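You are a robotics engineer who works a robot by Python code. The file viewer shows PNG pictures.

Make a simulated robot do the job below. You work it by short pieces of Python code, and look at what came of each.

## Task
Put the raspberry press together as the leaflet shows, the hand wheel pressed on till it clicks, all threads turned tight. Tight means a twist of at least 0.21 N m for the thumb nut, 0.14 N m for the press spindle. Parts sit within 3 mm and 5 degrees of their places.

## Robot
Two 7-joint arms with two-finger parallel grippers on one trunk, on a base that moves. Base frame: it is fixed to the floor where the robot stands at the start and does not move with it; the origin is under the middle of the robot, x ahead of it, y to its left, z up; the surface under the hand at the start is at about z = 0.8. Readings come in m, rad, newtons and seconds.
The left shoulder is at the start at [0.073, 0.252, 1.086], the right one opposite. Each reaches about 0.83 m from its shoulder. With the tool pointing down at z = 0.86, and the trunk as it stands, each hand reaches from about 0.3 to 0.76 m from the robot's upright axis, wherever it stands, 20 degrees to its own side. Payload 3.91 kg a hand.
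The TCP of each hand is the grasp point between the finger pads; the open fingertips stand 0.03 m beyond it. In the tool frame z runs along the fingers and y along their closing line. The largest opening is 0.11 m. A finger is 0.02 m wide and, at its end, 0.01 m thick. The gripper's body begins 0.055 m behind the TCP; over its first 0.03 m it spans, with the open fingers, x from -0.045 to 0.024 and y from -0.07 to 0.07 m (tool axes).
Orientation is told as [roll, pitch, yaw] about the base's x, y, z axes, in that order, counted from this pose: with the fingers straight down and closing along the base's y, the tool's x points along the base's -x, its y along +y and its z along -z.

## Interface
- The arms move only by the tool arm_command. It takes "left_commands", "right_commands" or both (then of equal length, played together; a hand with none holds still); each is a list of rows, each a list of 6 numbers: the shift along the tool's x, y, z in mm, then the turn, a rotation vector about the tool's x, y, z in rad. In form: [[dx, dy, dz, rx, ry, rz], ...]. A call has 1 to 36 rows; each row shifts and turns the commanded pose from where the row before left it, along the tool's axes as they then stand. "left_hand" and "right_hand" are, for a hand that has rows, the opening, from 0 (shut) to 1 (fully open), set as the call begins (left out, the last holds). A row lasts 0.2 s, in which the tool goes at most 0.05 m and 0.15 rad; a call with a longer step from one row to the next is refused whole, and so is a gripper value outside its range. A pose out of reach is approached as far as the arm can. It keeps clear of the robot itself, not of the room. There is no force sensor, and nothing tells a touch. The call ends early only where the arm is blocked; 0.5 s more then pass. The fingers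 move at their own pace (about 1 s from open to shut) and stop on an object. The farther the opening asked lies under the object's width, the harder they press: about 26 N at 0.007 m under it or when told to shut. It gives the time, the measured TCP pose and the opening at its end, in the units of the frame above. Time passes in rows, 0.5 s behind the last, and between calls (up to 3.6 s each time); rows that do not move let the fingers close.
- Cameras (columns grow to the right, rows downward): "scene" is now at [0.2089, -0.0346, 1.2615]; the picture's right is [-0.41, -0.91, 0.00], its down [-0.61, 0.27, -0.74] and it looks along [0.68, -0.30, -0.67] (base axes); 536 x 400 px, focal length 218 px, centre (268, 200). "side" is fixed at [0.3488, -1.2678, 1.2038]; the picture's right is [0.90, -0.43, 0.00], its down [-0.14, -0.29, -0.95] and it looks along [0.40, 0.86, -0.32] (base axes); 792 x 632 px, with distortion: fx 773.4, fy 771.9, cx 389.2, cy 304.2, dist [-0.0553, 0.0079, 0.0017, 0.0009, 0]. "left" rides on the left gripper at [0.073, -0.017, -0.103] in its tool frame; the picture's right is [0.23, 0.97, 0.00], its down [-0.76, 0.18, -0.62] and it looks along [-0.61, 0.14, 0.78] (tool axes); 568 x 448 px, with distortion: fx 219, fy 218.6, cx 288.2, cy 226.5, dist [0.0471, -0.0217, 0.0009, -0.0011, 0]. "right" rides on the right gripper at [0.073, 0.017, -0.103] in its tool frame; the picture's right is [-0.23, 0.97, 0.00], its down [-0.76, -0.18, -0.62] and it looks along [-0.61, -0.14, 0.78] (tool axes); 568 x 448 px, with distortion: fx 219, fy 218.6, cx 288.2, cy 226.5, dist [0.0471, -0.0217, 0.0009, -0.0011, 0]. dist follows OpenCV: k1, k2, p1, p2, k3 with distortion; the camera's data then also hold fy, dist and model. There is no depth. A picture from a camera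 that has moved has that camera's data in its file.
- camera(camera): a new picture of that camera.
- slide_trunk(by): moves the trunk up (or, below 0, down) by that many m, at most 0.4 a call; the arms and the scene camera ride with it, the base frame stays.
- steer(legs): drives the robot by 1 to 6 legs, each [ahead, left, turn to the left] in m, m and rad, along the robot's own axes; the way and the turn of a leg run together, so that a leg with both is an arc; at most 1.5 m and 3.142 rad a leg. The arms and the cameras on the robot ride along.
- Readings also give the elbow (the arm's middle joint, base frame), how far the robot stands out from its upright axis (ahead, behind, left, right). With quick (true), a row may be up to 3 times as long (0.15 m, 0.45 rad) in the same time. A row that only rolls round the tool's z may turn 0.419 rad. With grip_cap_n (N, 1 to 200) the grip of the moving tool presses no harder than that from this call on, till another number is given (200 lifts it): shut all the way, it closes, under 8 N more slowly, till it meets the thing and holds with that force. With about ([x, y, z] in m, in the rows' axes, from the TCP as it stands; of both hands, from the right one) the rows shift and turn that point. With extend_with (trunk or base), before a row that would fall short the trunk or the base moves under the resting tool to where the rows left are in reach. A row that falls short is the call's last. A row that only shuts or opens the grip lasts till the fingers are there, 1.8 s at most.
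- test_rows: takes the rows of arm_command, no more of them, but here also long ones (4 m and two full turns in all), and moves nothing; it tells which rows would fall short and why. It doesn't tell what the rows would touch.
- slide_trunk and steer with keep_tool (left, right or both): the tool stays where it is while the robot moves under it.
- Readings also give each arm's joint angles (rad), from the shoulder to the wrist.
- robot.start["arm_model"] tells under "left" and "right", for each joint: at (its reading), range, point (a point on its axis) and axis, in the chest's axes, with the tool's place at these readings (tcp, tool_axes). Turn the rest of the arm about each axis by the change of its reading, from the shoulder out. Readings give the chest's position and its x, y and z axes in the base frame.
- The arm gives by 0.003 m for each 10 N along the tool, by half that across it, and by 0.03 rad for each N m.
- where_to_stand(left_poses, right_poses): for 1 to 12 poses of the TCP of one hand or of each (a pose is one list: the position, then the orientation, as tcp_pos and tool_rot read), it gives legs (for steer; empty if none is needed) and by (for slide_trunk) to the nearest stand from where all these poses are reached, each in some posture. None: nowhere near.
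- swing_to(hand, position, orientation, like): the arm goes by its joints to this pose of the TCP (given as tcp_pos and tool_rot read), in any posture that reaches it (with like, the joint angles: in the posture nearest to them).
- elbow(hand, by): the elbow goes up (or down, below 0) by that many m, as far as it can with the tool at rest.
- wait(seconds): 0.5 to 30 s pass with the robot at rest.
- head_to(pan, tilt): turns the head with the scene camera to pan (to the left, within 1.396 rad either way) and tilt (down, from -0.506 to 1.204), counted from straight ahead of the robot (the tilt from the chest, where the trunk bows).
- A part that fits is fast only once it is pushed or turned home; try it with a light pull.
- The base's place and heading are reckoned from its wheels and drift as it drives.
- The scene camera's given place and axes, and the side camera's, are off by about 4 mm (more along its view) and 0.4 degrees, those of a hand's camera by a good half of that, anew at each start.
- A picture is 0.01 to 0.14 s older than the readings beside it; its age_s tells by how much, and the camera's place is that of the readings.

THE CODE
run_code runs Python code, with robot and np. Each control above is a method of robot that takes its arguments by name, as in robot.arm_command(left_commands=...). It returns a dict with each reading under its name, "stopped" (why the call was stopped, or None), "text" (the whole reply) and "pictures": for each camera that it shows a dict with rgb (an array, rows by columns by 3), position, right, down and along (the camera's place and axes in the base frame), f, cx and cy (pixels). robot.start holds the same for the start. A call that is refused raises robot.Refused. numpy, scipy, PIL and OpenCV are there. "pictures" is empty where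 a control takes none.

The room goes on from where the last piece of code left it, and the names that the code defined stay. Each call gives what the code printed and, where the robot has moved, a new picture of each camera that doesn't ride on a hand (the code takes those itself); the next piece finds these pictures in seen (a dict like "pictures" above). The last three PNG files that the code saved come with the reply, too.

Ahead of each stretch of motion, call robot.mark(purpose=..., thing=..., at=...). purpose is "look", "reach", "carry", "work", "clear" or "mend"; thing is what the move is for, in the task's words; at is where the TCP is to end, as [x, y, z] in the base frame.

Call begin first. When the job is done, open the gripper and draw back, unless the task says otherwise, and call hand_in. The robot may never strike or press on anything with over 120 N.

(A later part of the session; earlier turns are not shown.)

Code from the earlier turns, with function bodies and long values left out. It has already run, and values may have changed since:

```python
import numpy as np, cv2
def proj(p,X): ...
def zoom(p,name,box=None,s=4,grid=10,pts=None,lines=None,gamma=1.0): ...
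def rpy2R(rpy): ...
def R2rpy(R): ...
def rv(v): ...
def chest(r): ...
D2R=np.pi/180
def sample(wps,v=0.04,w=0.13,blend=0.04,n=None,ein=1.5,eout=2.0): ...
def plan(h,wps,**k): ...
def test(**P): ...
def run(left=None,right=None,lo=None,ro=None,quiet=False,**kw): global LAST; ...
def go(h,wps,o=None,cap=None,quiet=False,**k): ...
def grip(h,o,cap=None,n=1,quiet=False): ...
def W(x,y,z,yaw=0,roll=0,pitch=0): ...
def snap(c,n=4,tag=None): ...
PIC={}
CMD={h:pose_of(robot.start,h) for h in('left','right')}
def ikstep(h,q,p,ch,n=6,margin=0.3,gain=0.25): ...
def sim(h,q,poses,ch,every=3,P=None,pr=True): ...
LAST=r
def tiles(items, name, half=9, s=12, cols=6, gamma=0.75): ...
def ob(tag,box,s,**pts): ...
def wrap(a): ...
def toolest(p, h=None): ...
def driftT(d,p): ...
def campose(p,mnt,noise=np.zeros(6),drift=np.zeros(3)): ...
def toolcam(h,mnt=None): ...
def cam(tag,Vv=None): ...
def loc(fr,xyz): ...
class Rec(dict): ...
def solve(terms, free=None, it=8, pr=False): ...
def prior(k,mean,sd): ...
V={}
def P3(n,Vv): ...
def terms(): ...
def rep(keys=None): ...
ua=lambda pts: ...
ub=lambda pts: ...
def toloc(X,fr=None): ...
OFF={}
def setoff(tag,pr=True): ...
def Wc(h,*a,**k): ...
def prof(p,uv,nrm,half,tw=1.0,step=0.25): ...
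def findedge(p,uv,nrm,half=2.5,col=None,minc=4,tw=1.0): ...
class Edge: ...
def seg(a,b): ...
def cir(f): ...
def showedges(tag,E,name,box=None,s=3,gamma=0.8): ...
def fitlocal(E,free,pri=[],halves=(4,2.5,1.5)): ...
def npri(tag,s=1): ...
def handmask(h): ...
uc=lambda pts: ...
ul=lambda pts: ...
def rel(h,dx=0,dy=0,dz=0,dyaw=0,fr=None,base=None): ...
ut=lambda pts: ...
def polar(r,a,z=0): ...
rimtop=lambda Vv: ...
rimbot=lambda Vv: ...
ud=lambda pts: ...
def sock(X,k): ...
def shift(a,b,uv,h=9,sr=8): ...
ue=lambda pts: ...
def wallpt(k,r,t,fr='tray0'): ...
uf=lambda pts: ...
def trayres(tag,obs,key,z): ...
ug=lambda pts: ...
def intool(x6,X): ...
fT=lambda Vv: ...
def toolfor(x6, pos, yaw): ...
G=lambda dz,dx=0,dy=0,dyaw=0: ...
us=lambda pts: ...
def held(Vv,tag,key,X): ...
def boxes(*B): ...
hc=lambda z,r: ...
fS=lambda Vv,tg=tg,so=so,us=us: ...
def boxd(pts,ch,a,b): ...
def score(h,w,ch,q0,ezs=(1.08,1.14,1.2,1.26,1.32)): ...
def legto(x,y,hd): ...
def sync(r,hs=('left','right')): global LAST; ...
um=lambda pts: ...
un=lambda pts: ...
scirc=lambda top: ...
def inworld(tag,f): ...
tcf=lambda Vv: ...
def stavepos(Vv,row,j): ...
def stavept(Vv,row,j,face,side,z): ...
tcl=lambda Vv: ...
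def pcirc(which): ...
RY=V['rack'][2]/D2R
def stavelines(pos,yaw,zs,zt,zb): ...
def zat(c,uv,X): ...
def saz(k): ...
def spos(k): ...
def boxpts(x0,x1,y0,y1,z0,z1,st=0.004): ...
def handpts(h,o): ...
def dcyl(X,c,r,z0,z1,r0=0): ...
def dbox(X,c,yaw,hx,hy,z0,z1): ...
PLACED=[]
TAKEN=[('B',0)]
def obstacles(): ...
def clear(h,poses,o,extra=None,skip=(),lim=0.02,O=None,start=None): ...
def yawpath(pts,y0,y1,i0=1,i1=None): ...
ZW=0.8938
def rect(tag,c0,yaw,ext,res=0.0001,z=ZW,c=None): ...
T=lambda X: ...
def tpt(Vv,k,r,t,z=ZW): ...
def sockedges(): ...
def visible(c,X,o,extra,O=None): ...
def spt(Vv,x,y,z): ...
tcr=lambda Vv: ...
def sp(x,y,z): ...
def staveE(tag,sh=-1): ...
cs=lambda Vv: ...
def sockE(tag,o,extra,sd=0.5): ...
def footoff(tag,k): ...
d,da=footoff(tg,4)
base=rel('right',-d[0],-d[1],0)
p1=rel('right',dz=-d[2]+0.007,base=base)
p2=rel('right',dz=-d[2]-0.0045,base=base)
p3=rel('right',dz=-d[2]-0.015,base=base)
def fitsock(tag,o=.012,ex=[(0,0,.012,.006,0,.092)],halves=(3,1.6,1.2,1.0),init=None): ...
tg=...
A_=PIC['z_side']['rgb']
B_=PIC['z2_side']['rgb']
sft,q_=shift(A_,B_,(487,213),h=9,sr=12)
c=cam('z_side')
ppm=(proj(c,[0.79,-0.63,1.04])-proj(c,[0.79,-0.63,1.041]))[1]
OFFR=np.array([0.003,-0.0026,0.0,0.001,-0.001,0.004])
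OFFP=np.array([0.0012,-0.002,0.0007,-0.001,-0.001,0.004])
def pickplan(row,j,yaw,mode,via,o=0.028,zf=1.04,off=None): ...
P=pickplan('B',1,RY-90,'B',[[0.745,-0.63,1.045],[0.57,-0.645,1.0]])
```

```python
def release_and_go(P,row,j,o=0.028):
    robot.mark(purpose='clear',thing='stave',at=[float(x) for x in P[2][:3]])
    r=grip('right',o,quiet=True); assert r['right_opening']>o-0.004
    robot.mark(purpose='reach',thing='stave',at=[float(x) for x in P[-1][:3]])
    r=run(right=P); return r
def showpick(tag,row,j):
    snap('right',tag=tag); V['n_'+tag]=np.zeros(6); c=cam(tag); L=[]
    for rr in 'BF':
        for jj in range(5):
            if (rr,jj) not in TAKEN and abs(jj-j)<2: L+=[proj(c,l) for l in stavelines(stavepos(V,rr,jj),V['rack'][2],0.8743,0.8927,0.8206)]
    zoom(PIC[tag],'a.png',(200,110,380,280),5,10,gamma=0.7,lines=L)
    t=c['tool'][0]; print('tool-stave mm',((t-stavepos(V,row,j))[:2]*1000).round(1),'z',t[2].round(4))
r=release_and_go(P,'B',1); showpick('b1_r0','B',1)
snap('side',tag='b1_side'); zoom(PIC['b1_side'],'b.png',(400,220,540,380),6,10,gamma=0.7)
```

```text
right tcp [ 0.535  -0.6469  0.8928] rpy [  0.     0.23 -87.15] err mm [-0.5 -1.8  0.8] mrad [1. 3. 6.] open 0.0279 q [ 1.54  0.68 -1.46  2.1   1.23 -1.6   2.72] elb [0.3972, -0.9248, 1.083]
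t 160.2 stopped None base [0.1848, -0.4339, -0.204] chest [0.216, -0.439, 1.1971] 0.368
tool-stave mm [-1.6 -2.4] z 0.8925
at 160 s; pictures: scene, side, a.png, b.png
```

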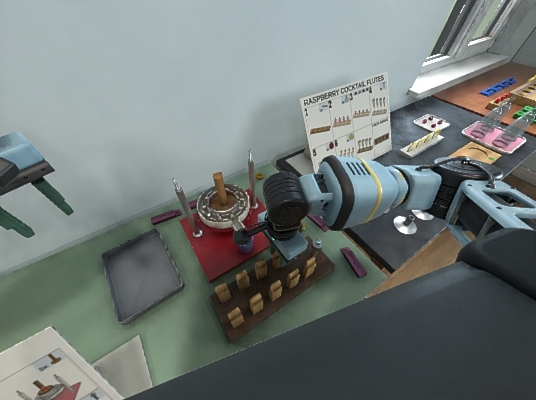

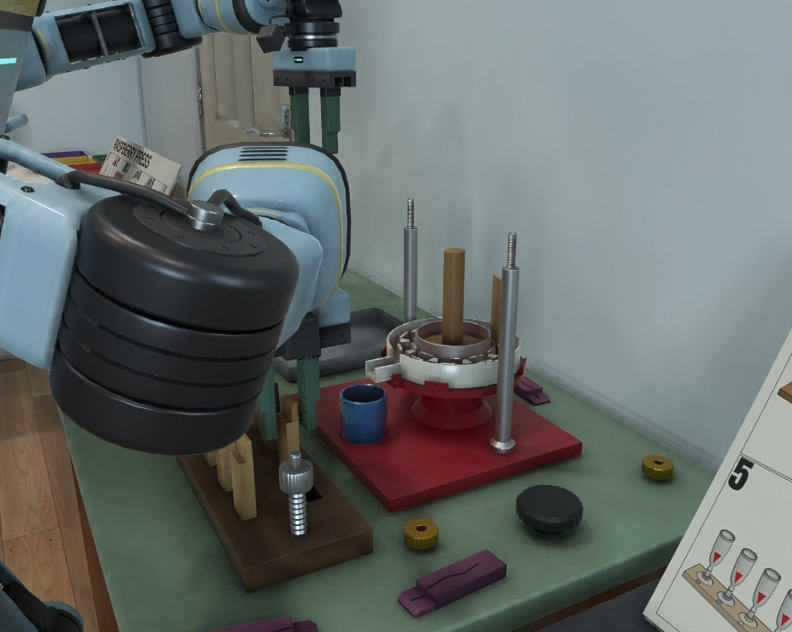

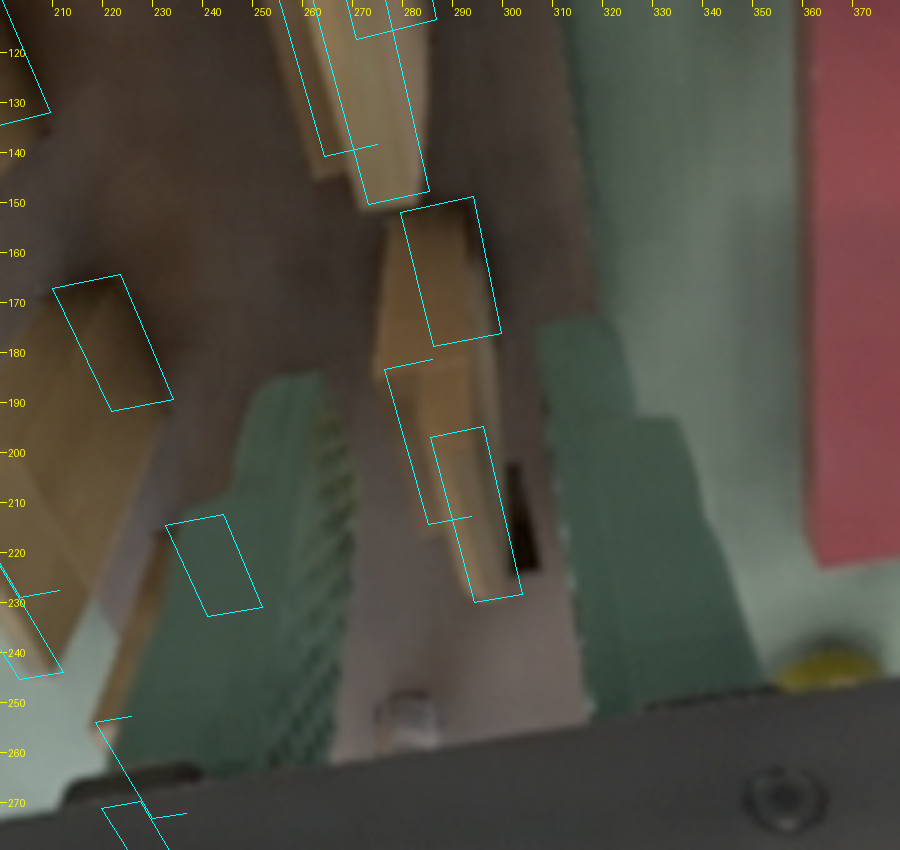

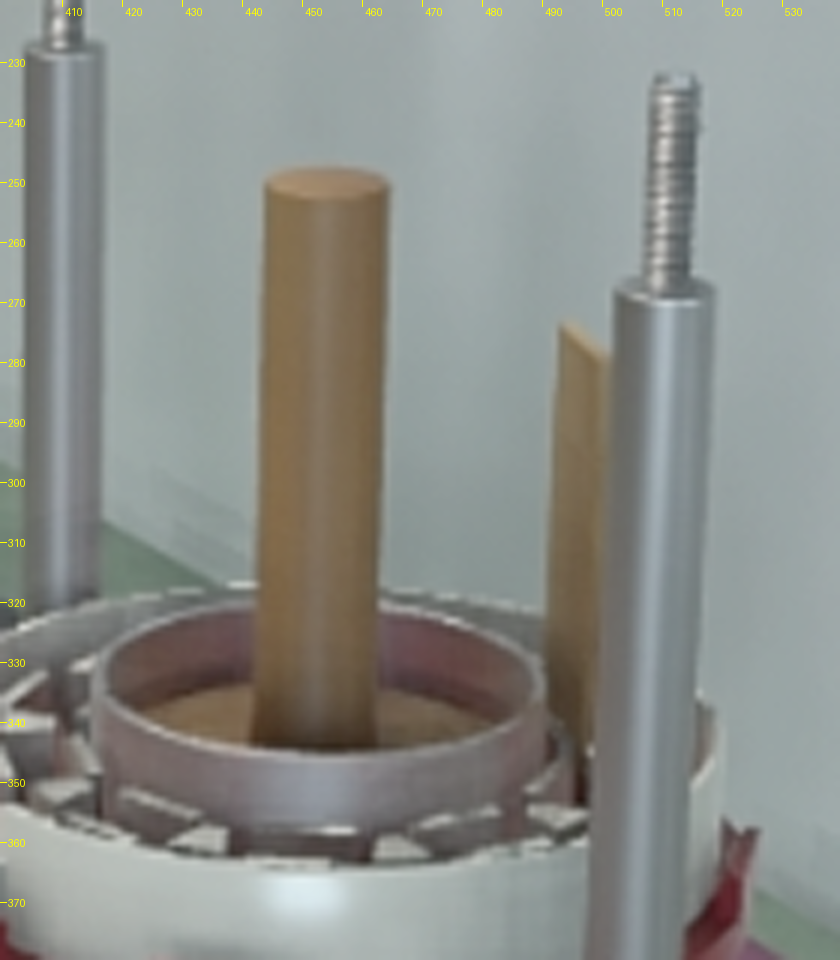

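```python
def carryplan(k,via,yaw,mode='B',hover=0.007,zend=0.022,ain=None,dT=(0,0),i1=None):
    sp_=spos(k); foot=0.0892 if mode=='B' else 0.1032
    u=np.array([np.cos(saz(k)),np.sin(saz(k))]); xy=sp_-(0.003*u if mode=='A' else 0)-(rpy2R([0,0,yaw*D2R])@[dT[0],dT[1],0])[:2]
    g=W(xy[0],xy[1],ZW+foot+hover,yaw)-OFFP; c0=CMD['right'][:3]
    pts=[c0,c0+[0,0,0.04]]+list(via)+[g[:3]+[0,0,zend],g[:3]]
    wp=yawpath(pts,CMD['right'][5]/D2R,g[5]/D2R,1,len(pts)-2 if i1 is None else i1)
    for i,w_ in enumerate(wp): w_[3:5]=CMD['right'][3:5] if i<2 else g[3:5]
    P=plan('right',wp[1:],v=0.035,w=0.145,blend=[0.01]+[0.05]*len(via)+[0.012],eout=2.5)
    Pe=np.r_[P,[P[-1]-[0,0,hover+0.014,0,0,0]]]
    OFF['right']=OFFP.copy()
    clear('right',Pe,0.012 if mode=='B' else 0.006,{'stave':boxpts(-.012,.012,-.006,.006,0,foot)+[0,0,0]},skip=[('stave','rack'),('stave','tray')],lim=0.015)
    clear('right',P,0.012,{'stave':boxpts(-.012,.012,-.006,.006,0,foot)},O={'tray':obstacles()['tray']},lim=0.015)
    sim('right',np.array(LAST['right_joint angles']),P,chest(LAST),every=99); print('rows',len(P)); return P
def placeyaw(k,flip): return wrap(saz(k)+(np.pi/2 if not flip else -np.pi/2))/D2R
r=grip('right',0.0); TAKEN.append(('B',1))
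P=carryplan(3,[[0.565,-0.645,1.008],[0.735,-0.640,1.018]],placeyaw(3,0),dT=(0.0012,0)); test(right=P); print(np.c_[P[:,:3],P[:,5]/D2R].round(3))
```

```text
right tcp [ 0.535  -0.6468  0.8926] rpy [  0.     0.23 -87.15] err mm [-0.5 -1.7  0.6] mrad [1. 3. 6.] open 0.0115 q [ 1.54  0.68 -1.46  2.1   1.23 -1.6   2.72] elb [0.3972, -0.9248, 1.083]
t 160.7 stopped None base [0.1848, -0.4339, -0.204] chest [0.2161, -0.439, 1.1971] 0.368
  clearances mm(row): stave-s4 4(17), fing-s4 4(19), stave-sieve 5(17), tips-s4 6(17)
  clearances mm(row): stave-tray 4(18)
  18 [ 0.775 -0.632  0.989] 38 q [ 1.86  0.16 -1.45  0.97  1.45 -1.62 -0.07] elb [ 0.505 -0.78   1.169] err 0.0 clear 0.422
  min clear 0.34 max err 0.0
rows 19
right 19 every row is in reach
[[  0.535  -0.645   0.903 -87.473]
 [  0.537  -0.645   0.934 -85.737]
 [  0.544  -0.645   0.953 -77.631]
 [  0.551  -0.645   0.971 -69.526]
 [  0.559  -0.645   0.986 -61.42 ]
 [  0.571  -0.645   0.997 -53.314]
 [  0.585  -0.644   1.005 -45.209]
 [  0.601  -0.644   1.009 -37.103]
 [  0.62   -0.643   1.011 -28.997]
 [  0.639  -0.643   1.012 -20.892]
 [  0.657  -0.642   1.013 -12.786]
 [  0.676  -0.642   1.015  -4.68 ]
 [  0.695  -0.641   1.016   3.425]
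 [  0.714  -0.64    1.016  11.531]
 [  0.733  -0.639   1.016  19.637]
 [  0.751  -0.637   1.015  27.742]
 [  0.769  -0.633   1.012  35.444]
 [  0.775  -0.632   0.996  38.41 ]
 [  0.775  -0.632   0.989  38.41 ]]
at 161 s; pictures: scene, side
```

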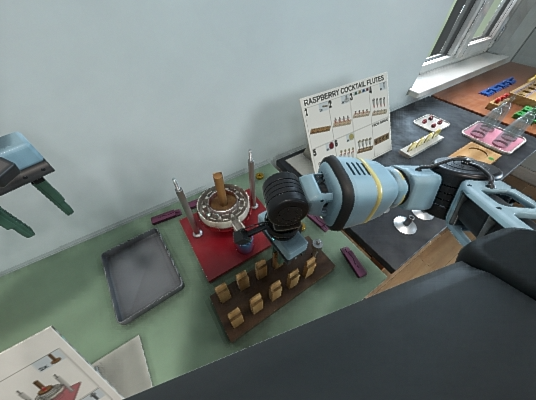

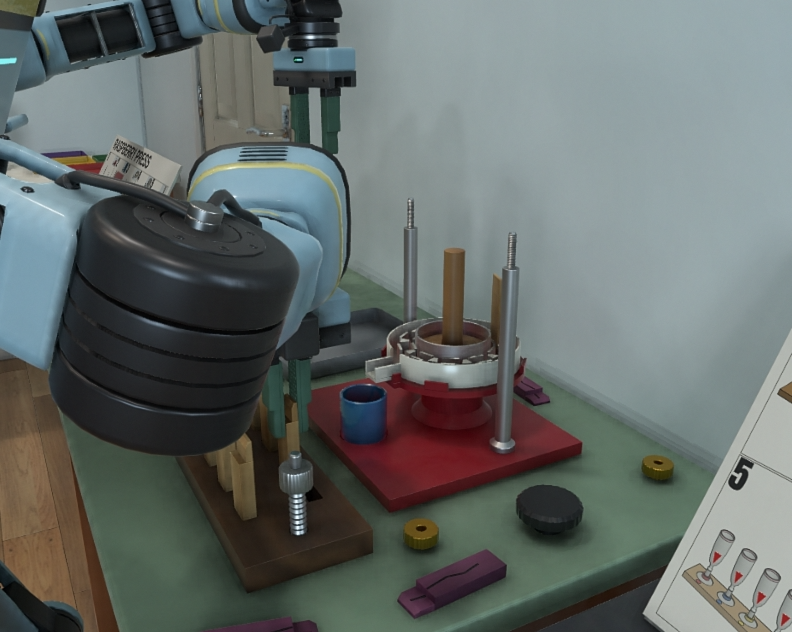

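```python
def measure(tag,k,sh=-1,mode='B',x0=0,side=True,o=None):
    snap('right',tag=tag); zs=0.0177 if mode=='B' else 0.0317; y0=0 if mode=='B' else sh*0.003
    o=o or (.012 if mode=='B' else .006)
    E=fitsock(tag,o,[(x0,y0,.012,.006,0,zs+.074)])
    V['stT']=np.array([x0,y0,zs,0,0,0.]); a,b=.012,.006
    E2=[Edge(tag,seg(sp(a,-b,1),sp(a,b,1)),np.linspace(.2,.8,5),camf=tcr,sd=.3),Edge(tag,seg(sp(a,-b,.05),sp(a,-b,1)),np.linspace(.3,.92,8),camf=tcr,sd=.3),
       Edge(tag,seg(sp(a,b,1),sp(-a,b,1)),np.linspace(.15,.85,6),camf=tcr,sd=.6),Edge(tag,seg(sp(a,0,0),sp(a,sh*b,0)),np.linspace(.3,.7,3),camf=tcr,sd=.3)]
    fitlocal(E2,['stT'],[prior('stT',[x0,y0,zs,0,0,0],[.002,.0003,.0006,.004,.008,.003])],halves=(3,2,1.5)); print('stT',(V['stT']*1000).round(1))
    d,da=footoff(tag,k); showedges(tag,E+E2,'a.png',(225,85,355,225),7)
    return d,da
def carry(P,k):
    robot.mark(purpose='carry',thing='stave',at=[float(spos(k)[0]),float(spos(k)[1]),0.969]); return run(right=P)
r=carry(P,3); d,da=measure('k3_r',3,x0=0.0012)
```

```text
right tcp [ 0.7741 -0.6336  0.9905] rpy [ 0.06 -0.06 38.33] err mm [-1.2 -1.8  1.2] mrad [ 0. -2. -1.] open 0.0114 q [ 1.84  0.16 -1.41  0.97  1.42 -1.64 -0.07] elb [0.5028, -0.7788, 1.1638]
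t 165.0 stopped None base [0.1848, -0.4339, -0.204] chest [0.2156, -0.4411, 1.1972] 0.365
k3_r n 130 rms 0.24 noise [ 0.   0.6 -0.3 -0.1 -0.4  2.3] tool [ 0.7761 -0.6342  0.9891] [ 0.01  0.02 38.76] off [ 0.8 -2.4 -0.2]
n [5, 6, 5, 3] rms [0.16, 0.17, 1.4, 0.11]
stT [ 1.6  0.2 17.5 -1.7 22.1  0.1]
foot-socket world mm [-2.21 -1.32  6.03] radial,tang [-0.35 -2.55] dyaw 0.11 lean mrad [-18.8 -12.7]
at 165 s; pictures: scene, side, a.png
```

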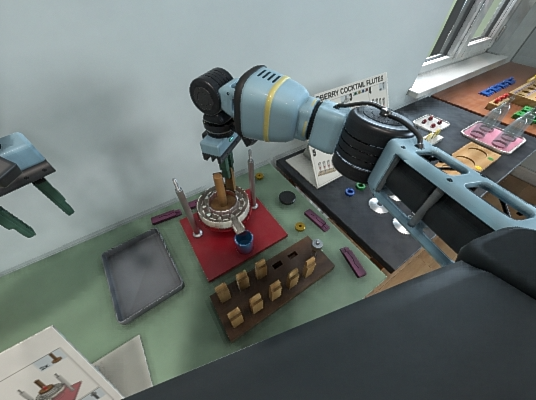

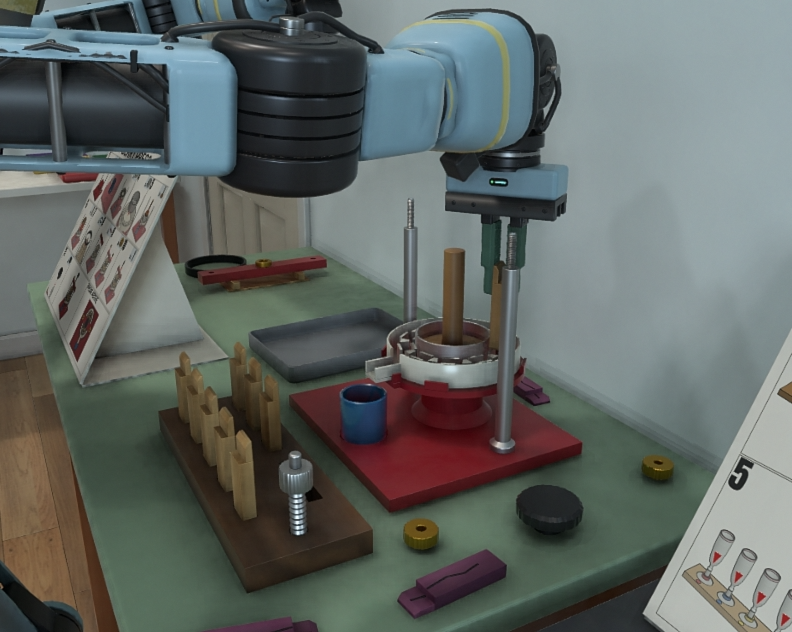

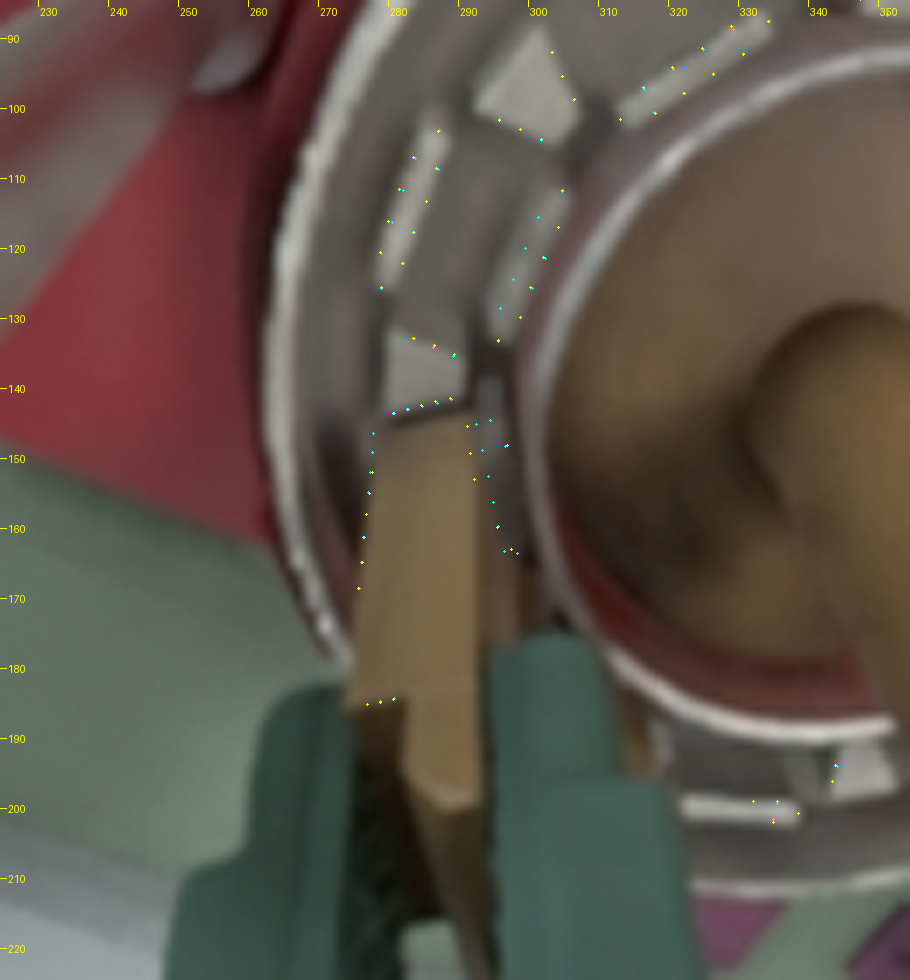

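```python
def fitstave(tag,sh=-1,mode='B',x0=0,zs=None):
    zs=zs or (0.0177 if mode=='B' else 0.0317); y0=0 if mode=='B' else sh*0.003
    V['stT']=np.array([x0,y0,zs,0,0,0.]); a,b=.012,.006; cw=(-1,-0.05,1.1)
    E2=[Edge(tag,seg(sp(a,-b,1),sp(a,b,1)),np.linspace(.2,.8,5),camf=tcr,sd=.3,col=cw),Edge(tag,seg(sp(a,-b,.05),sp(a,-b,1)),np.linspace(.3,.92,8),camf=tcr,sd=.3,col=cw),
       Edge(tag,seg(sp(a,b,.05),sp(a,b,1)),np.linspace(.3,.92,8),camf=tcr,sd=.5,minc=8),Edge(tag,seg(sp(a,0,0),sp(a,sh*b,0)),np.linspace(.3,.7,3),camf=tcr,sd=.3)]
    fitlocal(E2,['stT'],[prior('stT',[x0,y0,zs,0,0,0],[.002,.0003,.0006,.004,.008,.003])],halves=(2.5,1.5,1.2)); print('stT',(V['stT']*1000).round(1)); return E2
def measure(tag,k,sh=-1,mode='B',x0=0,new=True):
    if new: snap('right',tag=tag)
    E2=fitstave(tag,sh,mode,x0); T_=V['stT']
    E=fitsock(tag,.012 if mode=='B' else .006,[(T_[0],T_[1],.012,.006,0,T_[2]+.072)])
    d,da=footoff(tag,k); showedges(tag,E+E2,'a.png',(225,85,355,225),7)
    return d,da
fitstave('y_right'); footoff('y_right',4)
d,da=measure('k3_r',3,x0=0.0012,new=False)
```

```text
n [5, 8, 6, 3] rms [0.25, 0.13, 0.66, 0.03]
stT [-0.2  0.  17.8 -2.2 -4.7  0. ]
foot-socket world mm [-1.41  2.13 14.43] radial,tang [-1.93  1.68] dyaw -0.03 lean mrad [2.5 5.4]
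n [4, 6, 8, 3] rms [0.38, 0.23, 0.57, 0.05]
stT [ 1.2 -0.  17.8 -0.5 -6.  -0.1]
k3_r n 130 rms 0.24 noise [ 0.   0.6 -0.3 -0.1 -0.4  2.3] tool [ 0.7761 -0.6342  0.9891] [ 0.01  0.02 38.76] off [ 0.8 -2.4 -0.2]
foot-socket world mm [-0.14 -0.09  5.79] radial,tang [-0.01 -0.17] dyaw 0.12 lean mrad [3.9 3.9]
at 165 s; pictures: a.png
```

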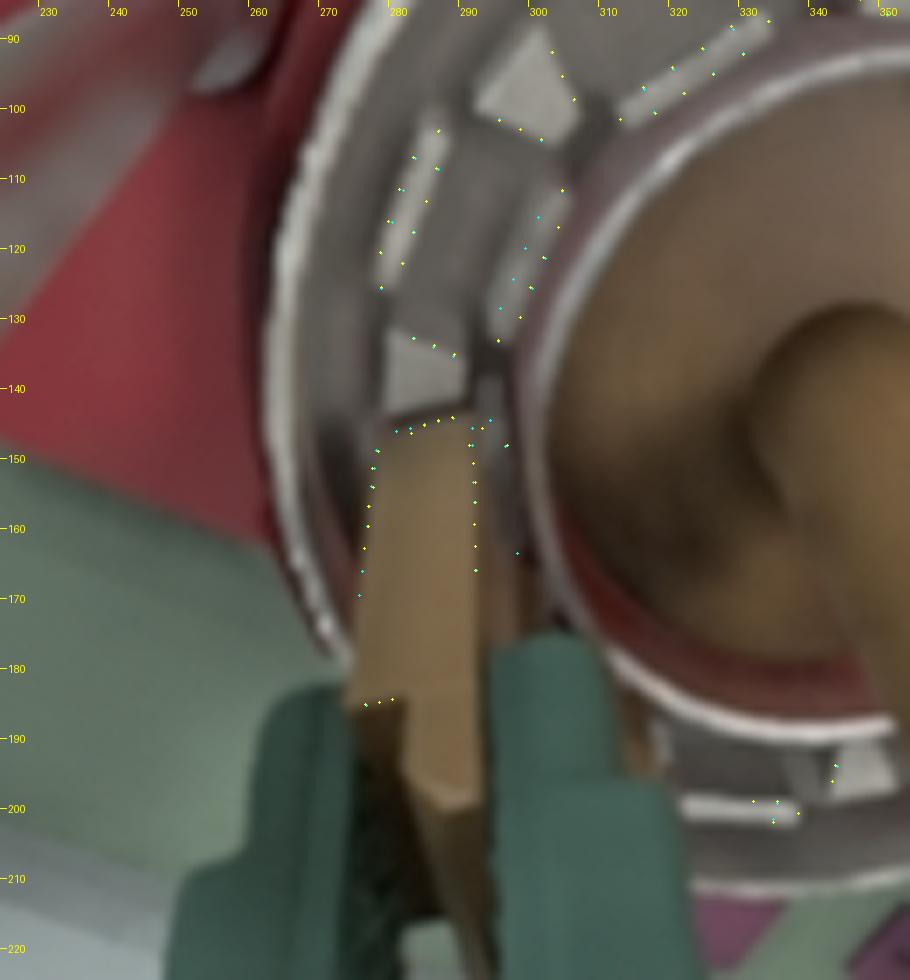

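```python
def zerr(tag): p=PIC[tag]; return (toolest(p)-p['cmd']['right'])
def insert(tag,k,d,da,mode='B'):
    setoff(tag,pr=False); base=rel('right',-d[0],-d[1],0,-da/D2R if abs(da)>0.004 else 0)
    p1=rel('right',dz=min(0,-d[2]+0.004),base=base); p2=rel('right',dz=-d[2]-0.0045,base=base); p3=rel('right',dz=-d[2]-0.0147,base=base)
    globals().update(p2=p2,p3=p3)
    P=plan('right',[p1,p2],v=0.005,blend=0.001,ein=1,eout=1)
    if np.hypot(*d[:2])>0.0007: P=np.r_[[p1],sample([p1,p2],v=0.004,ein=1,eout=1)]
    r=run(right=P,quiet=True); t2=tag+'2'; snap('right',tag=t2); e0=zerr(tag); e1=zerr(t2)
    print('err before',(e0*1000).round(1),'after',(e1*1000).round(1))
    T_=V['stT']; E=fitsock(t2,.012 if mode=='B' else .006,[(T_[0],T_[1],.012,.006,0,T_[2]+.072)]); d2,_=footoff(t2,k)
    if d2[2]<-0.0025 and e1[2]-e0[2]<0.0028 and not r['stopped']:
        r=go('right',[p3],v=0.007,ein=1,eout=1,quiet=True); t3=tag+'3'; snap('right',tag=t3); print('end err',(zerr(t3)*1000).round(1))
        E=fitsock(t3,.012 if mode=='B' else .006,[(T_[0],T_[1],.012,.006,0,T_[2]+.072)]); d3,_=footoff(t3,k); t2=t3; ok=d3[2]<-0.012
    else: ok=False
    zoom(PIC[t2],'a.png',(235,95,345,215),7,10,gamma=0.7); print('OK' if ok else 'NOT IN')
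    if ok: PLACED.append(k)
    return ok
ok=insert('k3_r',3,d,da)
if ok:
    P=pickplan('F',0,RY-90,'A',[[0.735,-0.637,1.04],[0.52,-0.69,1.0]],o=0.024); test(right=P); print(np.c_[P[:,:3],P[:,5]/D2R].round(3))
```

```text
err before [-1.1 -1.2  0.  -0.6 -0.3 -0.8] after [-1.7 -1.5 -0.2 -3.  -1.6 -1.2]
k3_r2 n 128 rms 0.27 noise [ 0.5  0.8  0.3 -0.  -0.6  1.6] tool [ 0.7761 -0.6342  0.9791] [-0.14 -0.06 38.7 ] off [ 0.7 -2.5  0.1]
foot-socket world mm [ 0.16 -0.2  -4.13] radial,tang [ 0.26 -0.  ] dyaw 0.06 lean mrad [6.6 2.9]
end err [-2.  -1.1 -0.4 -1.1 -1.4 -1.5]
k3_r3 n 130 rms 0.27 noise [ 0.8  0.2 -0.7 -0.4 -0.8  2.3] tool [ 0.776  -0.6343  0.9678] [-0.05 -0.04 38.72] off [ 0.6 -2.6 -1. ]
foot-socket world mm [ -0.01  -0.25 -15.49] radial,tang [ 0.19 -0.17] dyaw 0.08 lean mrad [5.5 3.9]
OK
  clearances mm(row): tips-F0 5(18), fing-s4 6(0), fing-s3 6(0), tips-s3 6(0), tips-s4 7(0), fing-F0 10(19), fing-stem 11(0), tips-stem 13(3)
  19 [ 0.481 -0.698  0.906] -87 q [ 1.55  0.91 -1.49  2.32  1.25 -1.57  2.72] elb [ 0.343 -0.974  1.107] err 0.0 clear 0.394
  min clear 0.394 max err 0.0
rows 20
right 20 every row is in reach
[[  0.775  -0.632   0.98   38.41 ]
 [  0.775  -0.632   1.012  38.41 ]
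 [  0.764  -0.633   1.039  33.91 ]
 [  0.742  -0.636   1.039  25.71 ]
 [  0.721  -0.641   1.037  17.51 ]
 [  0.7    -0.646   1.033   9.309]
 [  0.679  -0.651   1.03    1.108]
 [  0.659  -0.656   1.026  -7.092]
 [  0.638  -0.661   1.022 -15.293]
 [  0.617  -0.666   1.018 -23.493]
 [  0.596  -0.671   1.014 -31.694]
 [  0.576  -0.676   1.01  -39.894]
 [  0.555  -0.681   1.006 -48.095]
 [  0.536  -0.686   1.    -56.295]
 [  0.519  -0.69    0.99  -64.496]
 [  0.504  -0.693   0.977 -72.696]
 [  0.491  -0.696   0.959 -80.897]
 [  0.481  -0.698   0.934 -87.387]
 [  0.481  -0.698   0.913 -87.473]
 [  0.481  -0.698   0.906 -87.473]]
at 167 s; pictures: scene, side, a.png
```

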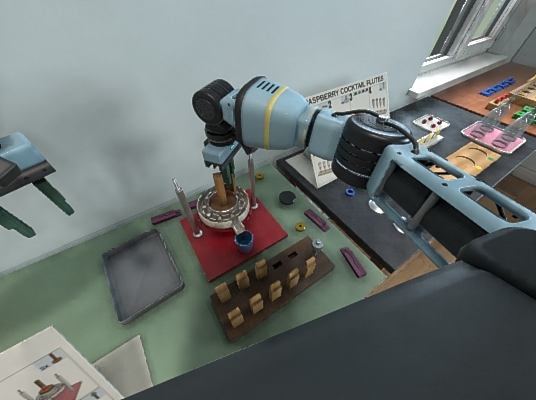

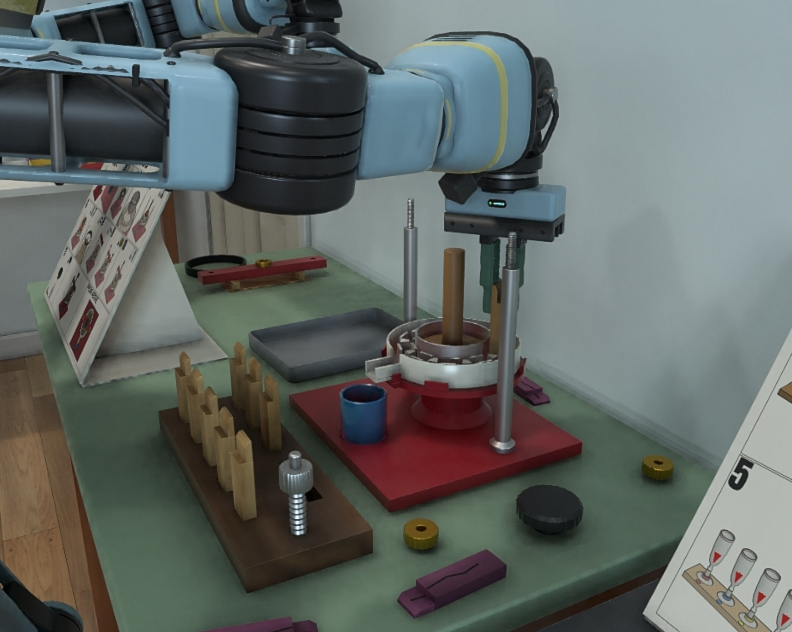

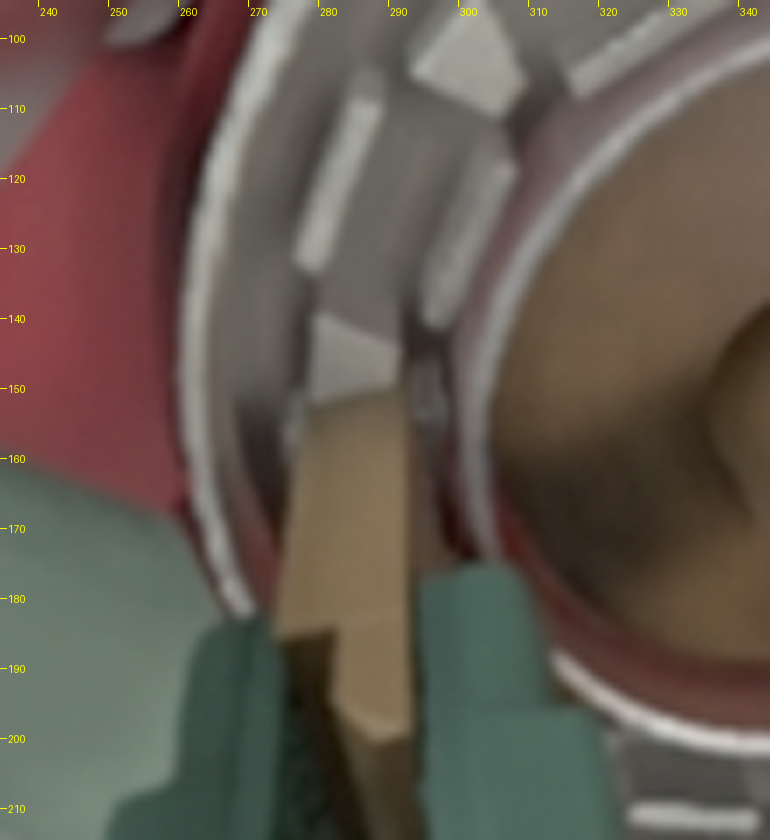

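```python
OFFR=np.array([0.0028,-0.0033,0.0,0.001,-0.001,0.004])
P=pickplan('F',0,RY-90,'A',[[0.735,-0.637,1.04],[0.515,-0.69,1.005]],o=0.024,off=OFFR-[0,0,0.0005,0,0,0])
r=release_and_go(P,'F',0,o=0.024); showpick('f0_r0','F',0)
snap('side',tag='f0_side'); zoom(PIC['f0_side'],'b.png',(190,370,330,530),6,10,gamma=0.7)
```

```text
clearances mm(row): tips-F0 5(18), fing-s4 6(0), fing-s3 6(0), tips-s3 6(0), tips-s4 7(0), fing-F0 11(19), fing-stem 11(0), tips-stem 13(3)
  19 [ 0.481 -0.697  0.906] -87 q [ 1.56  0.91 -1.5   2.32  1.25 -1.56  2.73] elb [ 0.344 -0.973  1.108] err 0.0 clear 0.394
  min clear 0.394 max err 0.0
rows 20
right tcp [ 0.4793 -0.6999  0.9072] rpy [  0.06   0.11 -87.43] err mm [-1.8 -2.8  0.7] mrad [2. 1. 1.] open 0.0239 q [ 1.52  0.92 -1.45  2.33  1.24 -1.58  2.71] elb [0.3386, -0.974, 1.0985]
t 172.1 stopped None base [0.1848, -0.4339, -0.204] chest [0.2165, -0.4402, 1.196] 0.367
tool-stave mm [ 0.9 -2. ] z 0.9065
at 172 s; pictures: scene, side, a.png, b.png
```

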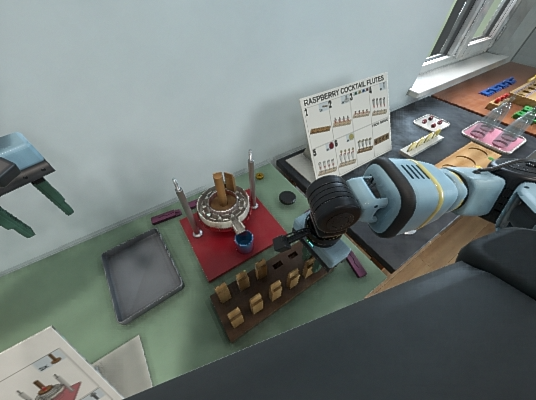

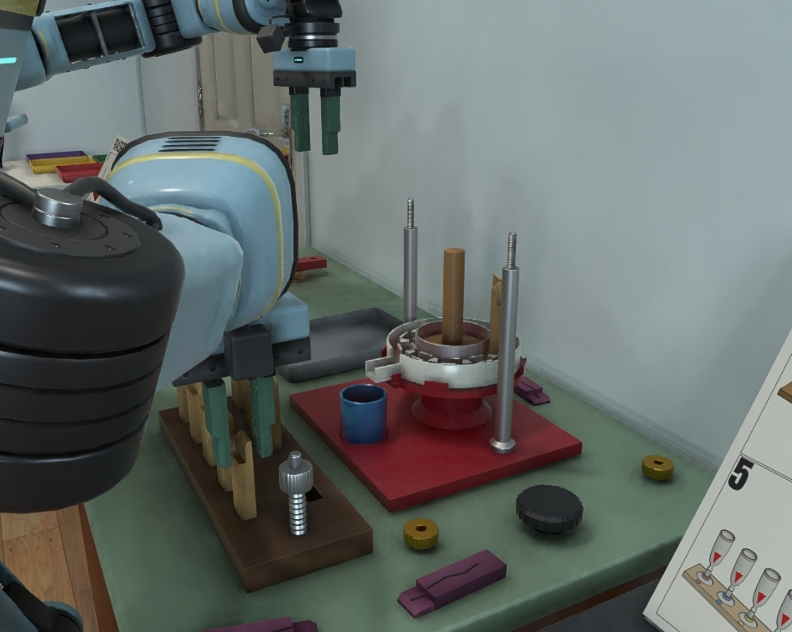

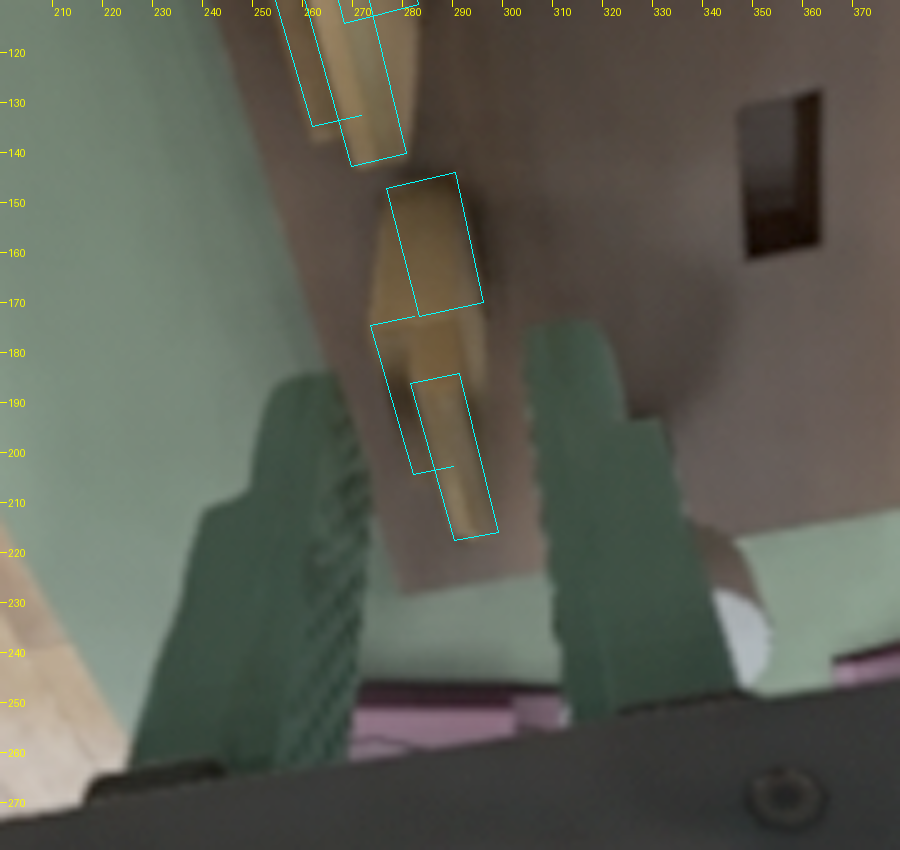

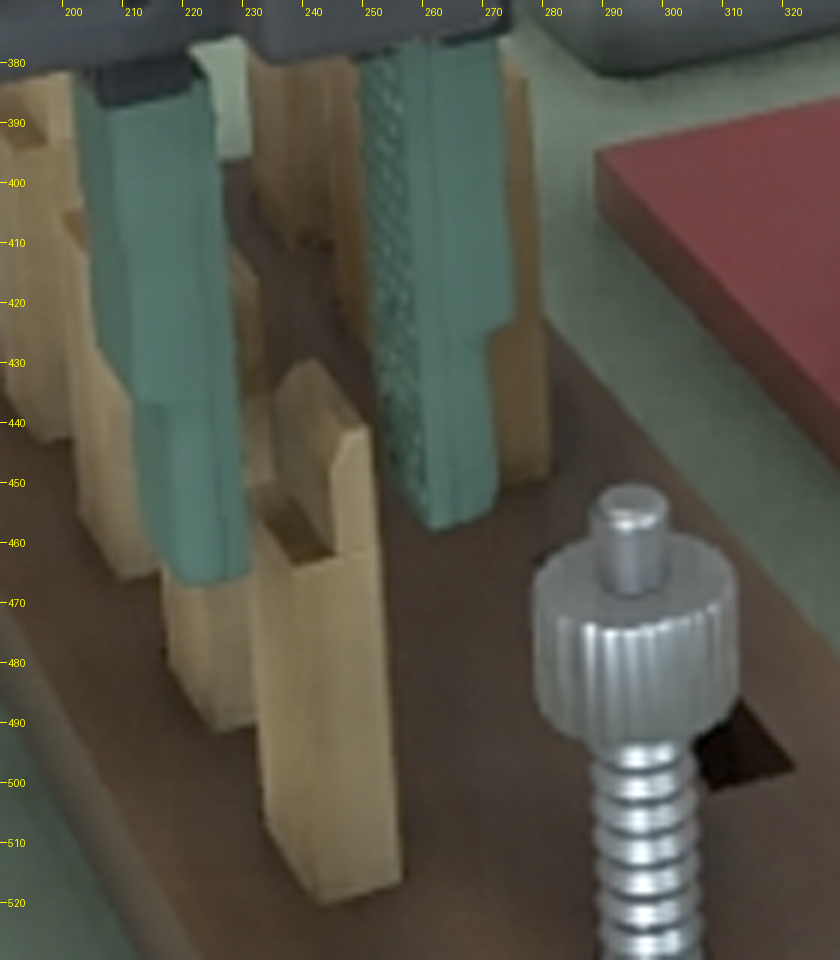

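```python
r=run(right=[rel('right',0.0018,0.001,0.0012)],quiet=True)
r=grip('right',0.0); TAKEN.append(('F',0))
snap('side',tag='f0_side2'); zoom(PIC['f0_side2'],'b.png',(190,370,330,530),6,10,gamma=0.7)
snap('right',tag='f0_r1'); zoom(PIC['f0_r1'],'a.png',(230,120,340,240),7,10,gamma=0.7)
def carryplan(k,via,yaw,mode='B',hover=0.007,zend=0.022,dT=(0,0),i1=None,foot=None,sh=-1):
    sp_=spos(k); foot=foot or (0.0892 if mode=='B' else 0.1045)
    u=np.array([np.cos(saz(k)),np.sin(saz(k))]); xy=sp_-(0.003*u if mode=='A' else 0)-(rpy2R([0,0,yaw*D2R])@[dT[0],dT[1],0])[:2]
    g=W(xy[0],xy[1],ZW+foot+hover,yaw)-OFFP; c0=CMD['right'][:3]
    pts=[c0,c0+[0,0,0.04]]+list(via)+[g[:3]+[0,0,zend],g[:3]]
    wp=yawpath(pts,CMD['right'][5]/D2R,g[5]/D2R,1,len(pts)-2 if i1 is None else i1)
    for i,w_ in enumerate(wp): w_[3:5]=CMD['right'][3:5] if i<2 else g[3:5]
    P=plan('right',wp[1:],v=0.035,w=0.145,blend=[0.01]+[0.05]*len(via)+[0.012],eout=2.5)
    Pe=np.r_[P,[P[-1]-[0,0,hover+0.014,0,0,0]]]
    OFF['right']=OFFP.copy(); S={'stave':boxpts(-.012,.012,-.006,.006,foot-.09,foot)+[dT[0],sh*0.003*(mode=='A'),0]}
    clear('right',Pe,0.012 if mode=='B' else 0.006,S,skip=[('stave','rack'),('stave','tray')],lim=0.015)
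    clear('right',P,0.012,S,O={'tray':obstacles()['tray']},lim=0.015)
    sim('right',np.array(LAST['right_joint angles']),P,chest(LAST),every=99); print('rows',len(P)); return P
OFFP=np.array([0.0009,-0.0023,0.0003,-0.001,-0.001,0.005])
P=carryplan(2,[[0.52,-0.69,1.02],[0.69,-0.648,1.032]],placeyaw(2,0),'A',dT=(0.0005,0)); test(right=P); print(np.c_[P[:,:3],P[:,5]/D2R].round(3))
```

```text
right tcp [ 0.4824 -0.6998  0.9096] rpy [ -0.29   0.29 -87.26] err mm [-0.5 -3.7  1.9] mrad [-4.  4.  4.] open 0.0047 q [ 1.53  0.91 -1.44  2.32  1.26 -1.59  2.71] elb [0.3416, -0.9726, 1.0998]
t 173.7 stopped None base [0.1848, -0.4339, -0.204] chest [0.2165, -0.4401, 1.196] 0.367
  clearances mm(row): stave-sieve 5(13), stave-s3 5(13), body-postR 6(15), tips-s3 6(15), fing-s3 11(15)
  clearances mm(row): stave-tray 4(14)
  14 [ 0.746 -0.64   1.005] 2 q [ 1.88  0.28 -1.44  1.19  1.47 -1.65  0.67] elb [ 0.493 -0.817  1.172] err 0.0 clear 0.422
  min clear 0.394 max err 0.0
rows 15
right 15 every row is in reach
[[  0.483  -0.696   0.919 -87.473]
 [  0.485  -0.696   0.949 -86.459]
 [  0.497  -0.694   0.975 -78.687]
 [  0.511  -0.691   0.998 -70.785]
 [  0.529  -0.687   1.013 -62.882]
 [  0.552  -0.682   1.021 -54.979]
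 [  0.578  -0.676   1.024 -47.076]
 [  0.604  -0.669   1.026 -39.173]
 [  0.631  -0.663   1.028 -31.27 ]
 [  0.658  -0.656   1.03  -23.367]
 [  0.684  -0.65    1.031 -15.464]
 [  0.711  -0.645   1.03   -7.561]
 [  0.737  -0.641   1.027  -0.051]
 [  0.746  -0.64    1.012   2.352]
 [  0.746  -0.64    1.005   2.352]]
at 174 s; pictures: scene, side, b.png, a.png
```

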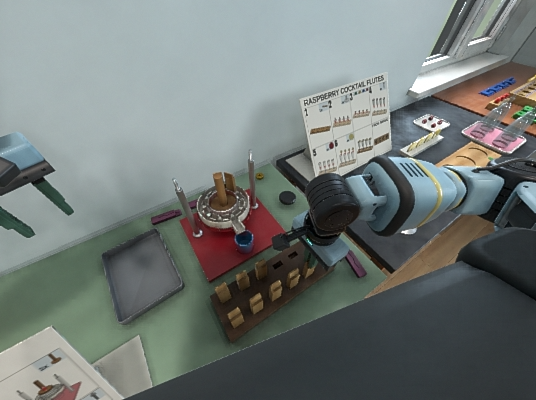

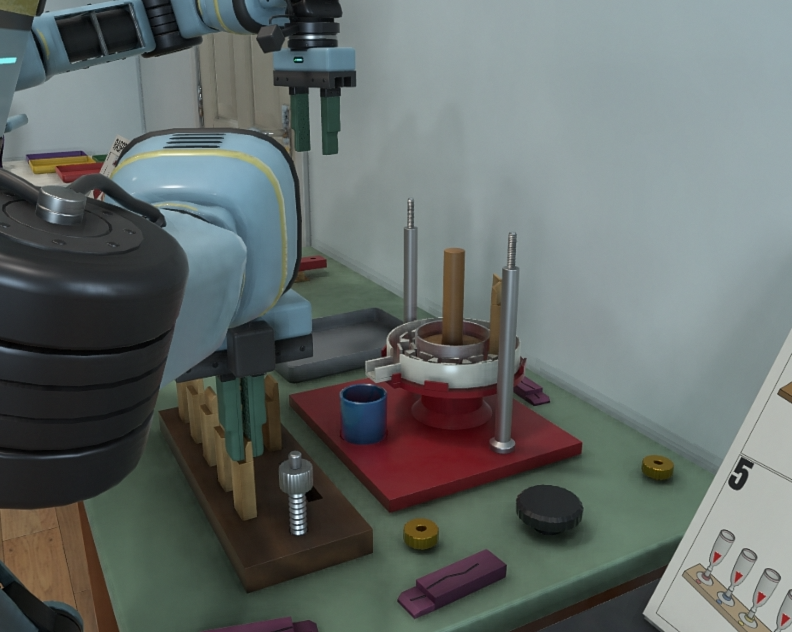

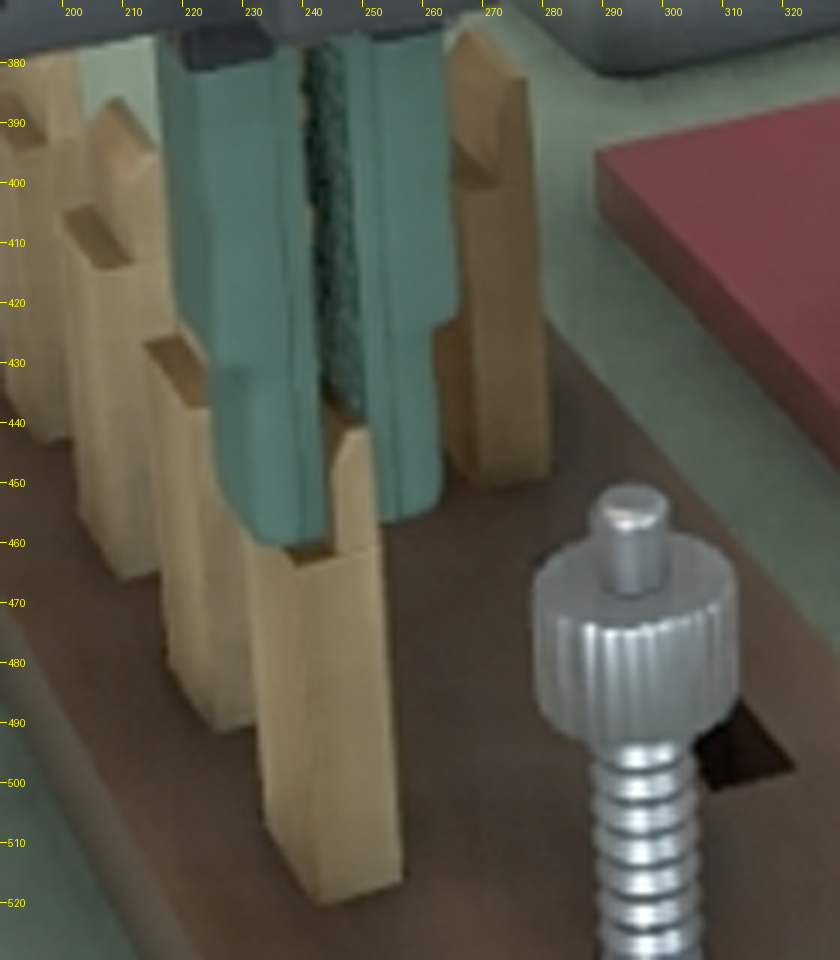

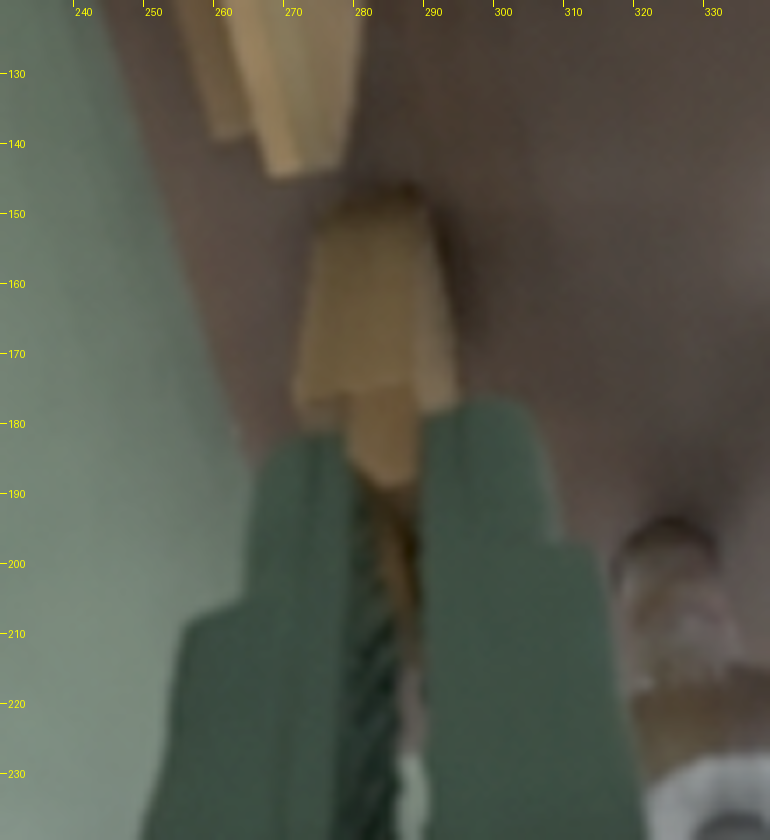

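```python
import re
src_=None
def slowend(h,wp,blend,v=0.035,w=0.145,eout=4): return plan(h,wp,v=v,w=w,blend=blend,eout=eout)
def carryplan(k,via,yaw,mode='B',hover=0.007,zend=0.022,dT=(0,0),i1=None,foot=None,sh=-1):
    sp_=spos(k); foot=foot or (0.0892 if mode=='B' else 0.106)
    u=np.array([np.cos(saz(k)),np.sin(saz(k))]); xy=sp_-(0.003*u if mode=='A' else 0)-(rpy2R([0,0,yaw*D2R])@[dT[0],dT[1],0])[:2]
    g=W(xy[0],xy[1],ZW+foot+hover,yaw)-OFFP; c0=CMD['right'][:3]
    pts=[c0,c0+[0,0,0.04]]+list(via)+[g[:3]+[0,0,zend],g[:3]]
    wp=yawpath(pts,CMD['right'][5]/D2R,g[5]/D2R,1,len(pts)-2 if i1 is None else i1)
    for i,w_ in enumerate(wp): w_[3:5]=CMD['right'][3:5] if i<2 else g[3:5]
    P=plan('right',wp[1:],v=0.035,w=0.145,blend=[0.01]+[0.05]*len(via)+[0.012],eout=4)
    Pe=np.r_[P,[P[-1]-[0,0,hover+0.014,0,0,0]]]
    OFF['right']=OFFP.copy(); S={'stave':boxpts(-.012,.012,-.006,.006,foot-.09,foot)+[dT[0],sh*0.003*(mode=='A'),0]}
    clear('right',Pe,0.012 if mode=='B' else 0.006,S,skip=[('stave','rack'),('stave','tray')],lim=0.015)
    clear('right',P,0.012,S,O={'tray':obstacles()['tray']},lim=0.015)
    sim('right',np.array(LAST['right_joint angles']),P,chest(LAST),every=99); print('rows',len(P)); return P
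P=carryplan(2,[[0.52,-0.69,1.02],[0.69,-0.648,1.034]],placeyaw(2,0),'A',dT=(0.0003,0))
def measure(tag,k,sh=-1,mode='B',x0=0,new=True,zs=None):
    if new: snap('right',tag=tag)
    E2=fitstave(tag,sh,mode,x0,zs); T_=V['stT']
    E=fitsock(tag,.012 if mode=='B' else .006,[(T_[0],T_[1],.012,.006,0,T_[2]+.072)])
    d,da=footoff(tag,k); showedges(tag,E+E2,'a.png',(225,85,355,225),7)
    return d,da
r=carry(P,2); d,da=measure('k2_r',2,mode='A',x0=0.0003,zs=0.0343)
snap('side',tag='k2_side'); c=cam('k2_side'); t,R=cam('k2_r')['tool']
def stavewire(t,R,sh):
    f=lambda x,y,z:t+R@spt(V,x,y,z); L_=V['sL'][0]; a,b=.012,.006
    return [np.array(l) for l in ([f(a,-b,L_),f(a,b,L_),f(-a,b,L_),f(-a,-b,L_),f(a,-b,L_)],[f(a,0,0),f(a,sh*b,0),f(-a,sh*b,0),f(-a,0,0)])]
zoom(PIC['k2_side'],'b.png',(440,230,540,375),7,10,gamma=0.7,lines=[proj(c,l) for l in stavewire(t,R,-1)])
```

```text
clearances mm(row): stave-sieve 5(14), stave-s3 5(14), tips-s3 7(16), body-postR 8(16), fing-s3 13(16)
  clearances mm(row): stave-tray 4(15)
  15 [ 0.745 -0.64   1.006] 2 q [ 1.88  0.28 -1.44  1.19  1.48 -1.66  0.67] elb [ 0.493 -0.817  1.173] err 0.0 clear 0.423
  min clear 0.394 max err 0.0
rows 16
right tcp [ 0.7424 -0.6415  1.0066] rpy [-0.11 -0.06  2.41] err mm [-2.9 -1.2  0.1] mrad [-3. -2.  1.] open 0.0047 q [ 1.86  0.28 -1.39  1.21  1.44 -1.69  0.67] elb [0.4934, -0.8175, 1.1646]
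t 177.3 stopped None base [0.1848, -0.4339, -0.204] chest [0.2166, -0.4408, 1.1952] 0.371
n [5, 8, 8, 3] rms [0.13, 0.2, 0.15, 0.09]
stT [-0.4 -3.3 34.2  1.2 -5.  -0.3]
k2_r n 128 rms 0.22 noise [ 1.4  1.3 -0.   0.  -0.6  2. ] tool [ 0.7458 -0.6419  1.006 ] [-0.14 -0.09  2.75] off [ 0.5 -1.5 -0.5]
foot-socket world mm [0.87 0.2  6.34] radial,tang [-0.16  0.88] dyaw 0.13 lean mrad [ 6.8 -3.4]
at 177 s; pictures: scene, side, a.png, b.png
```

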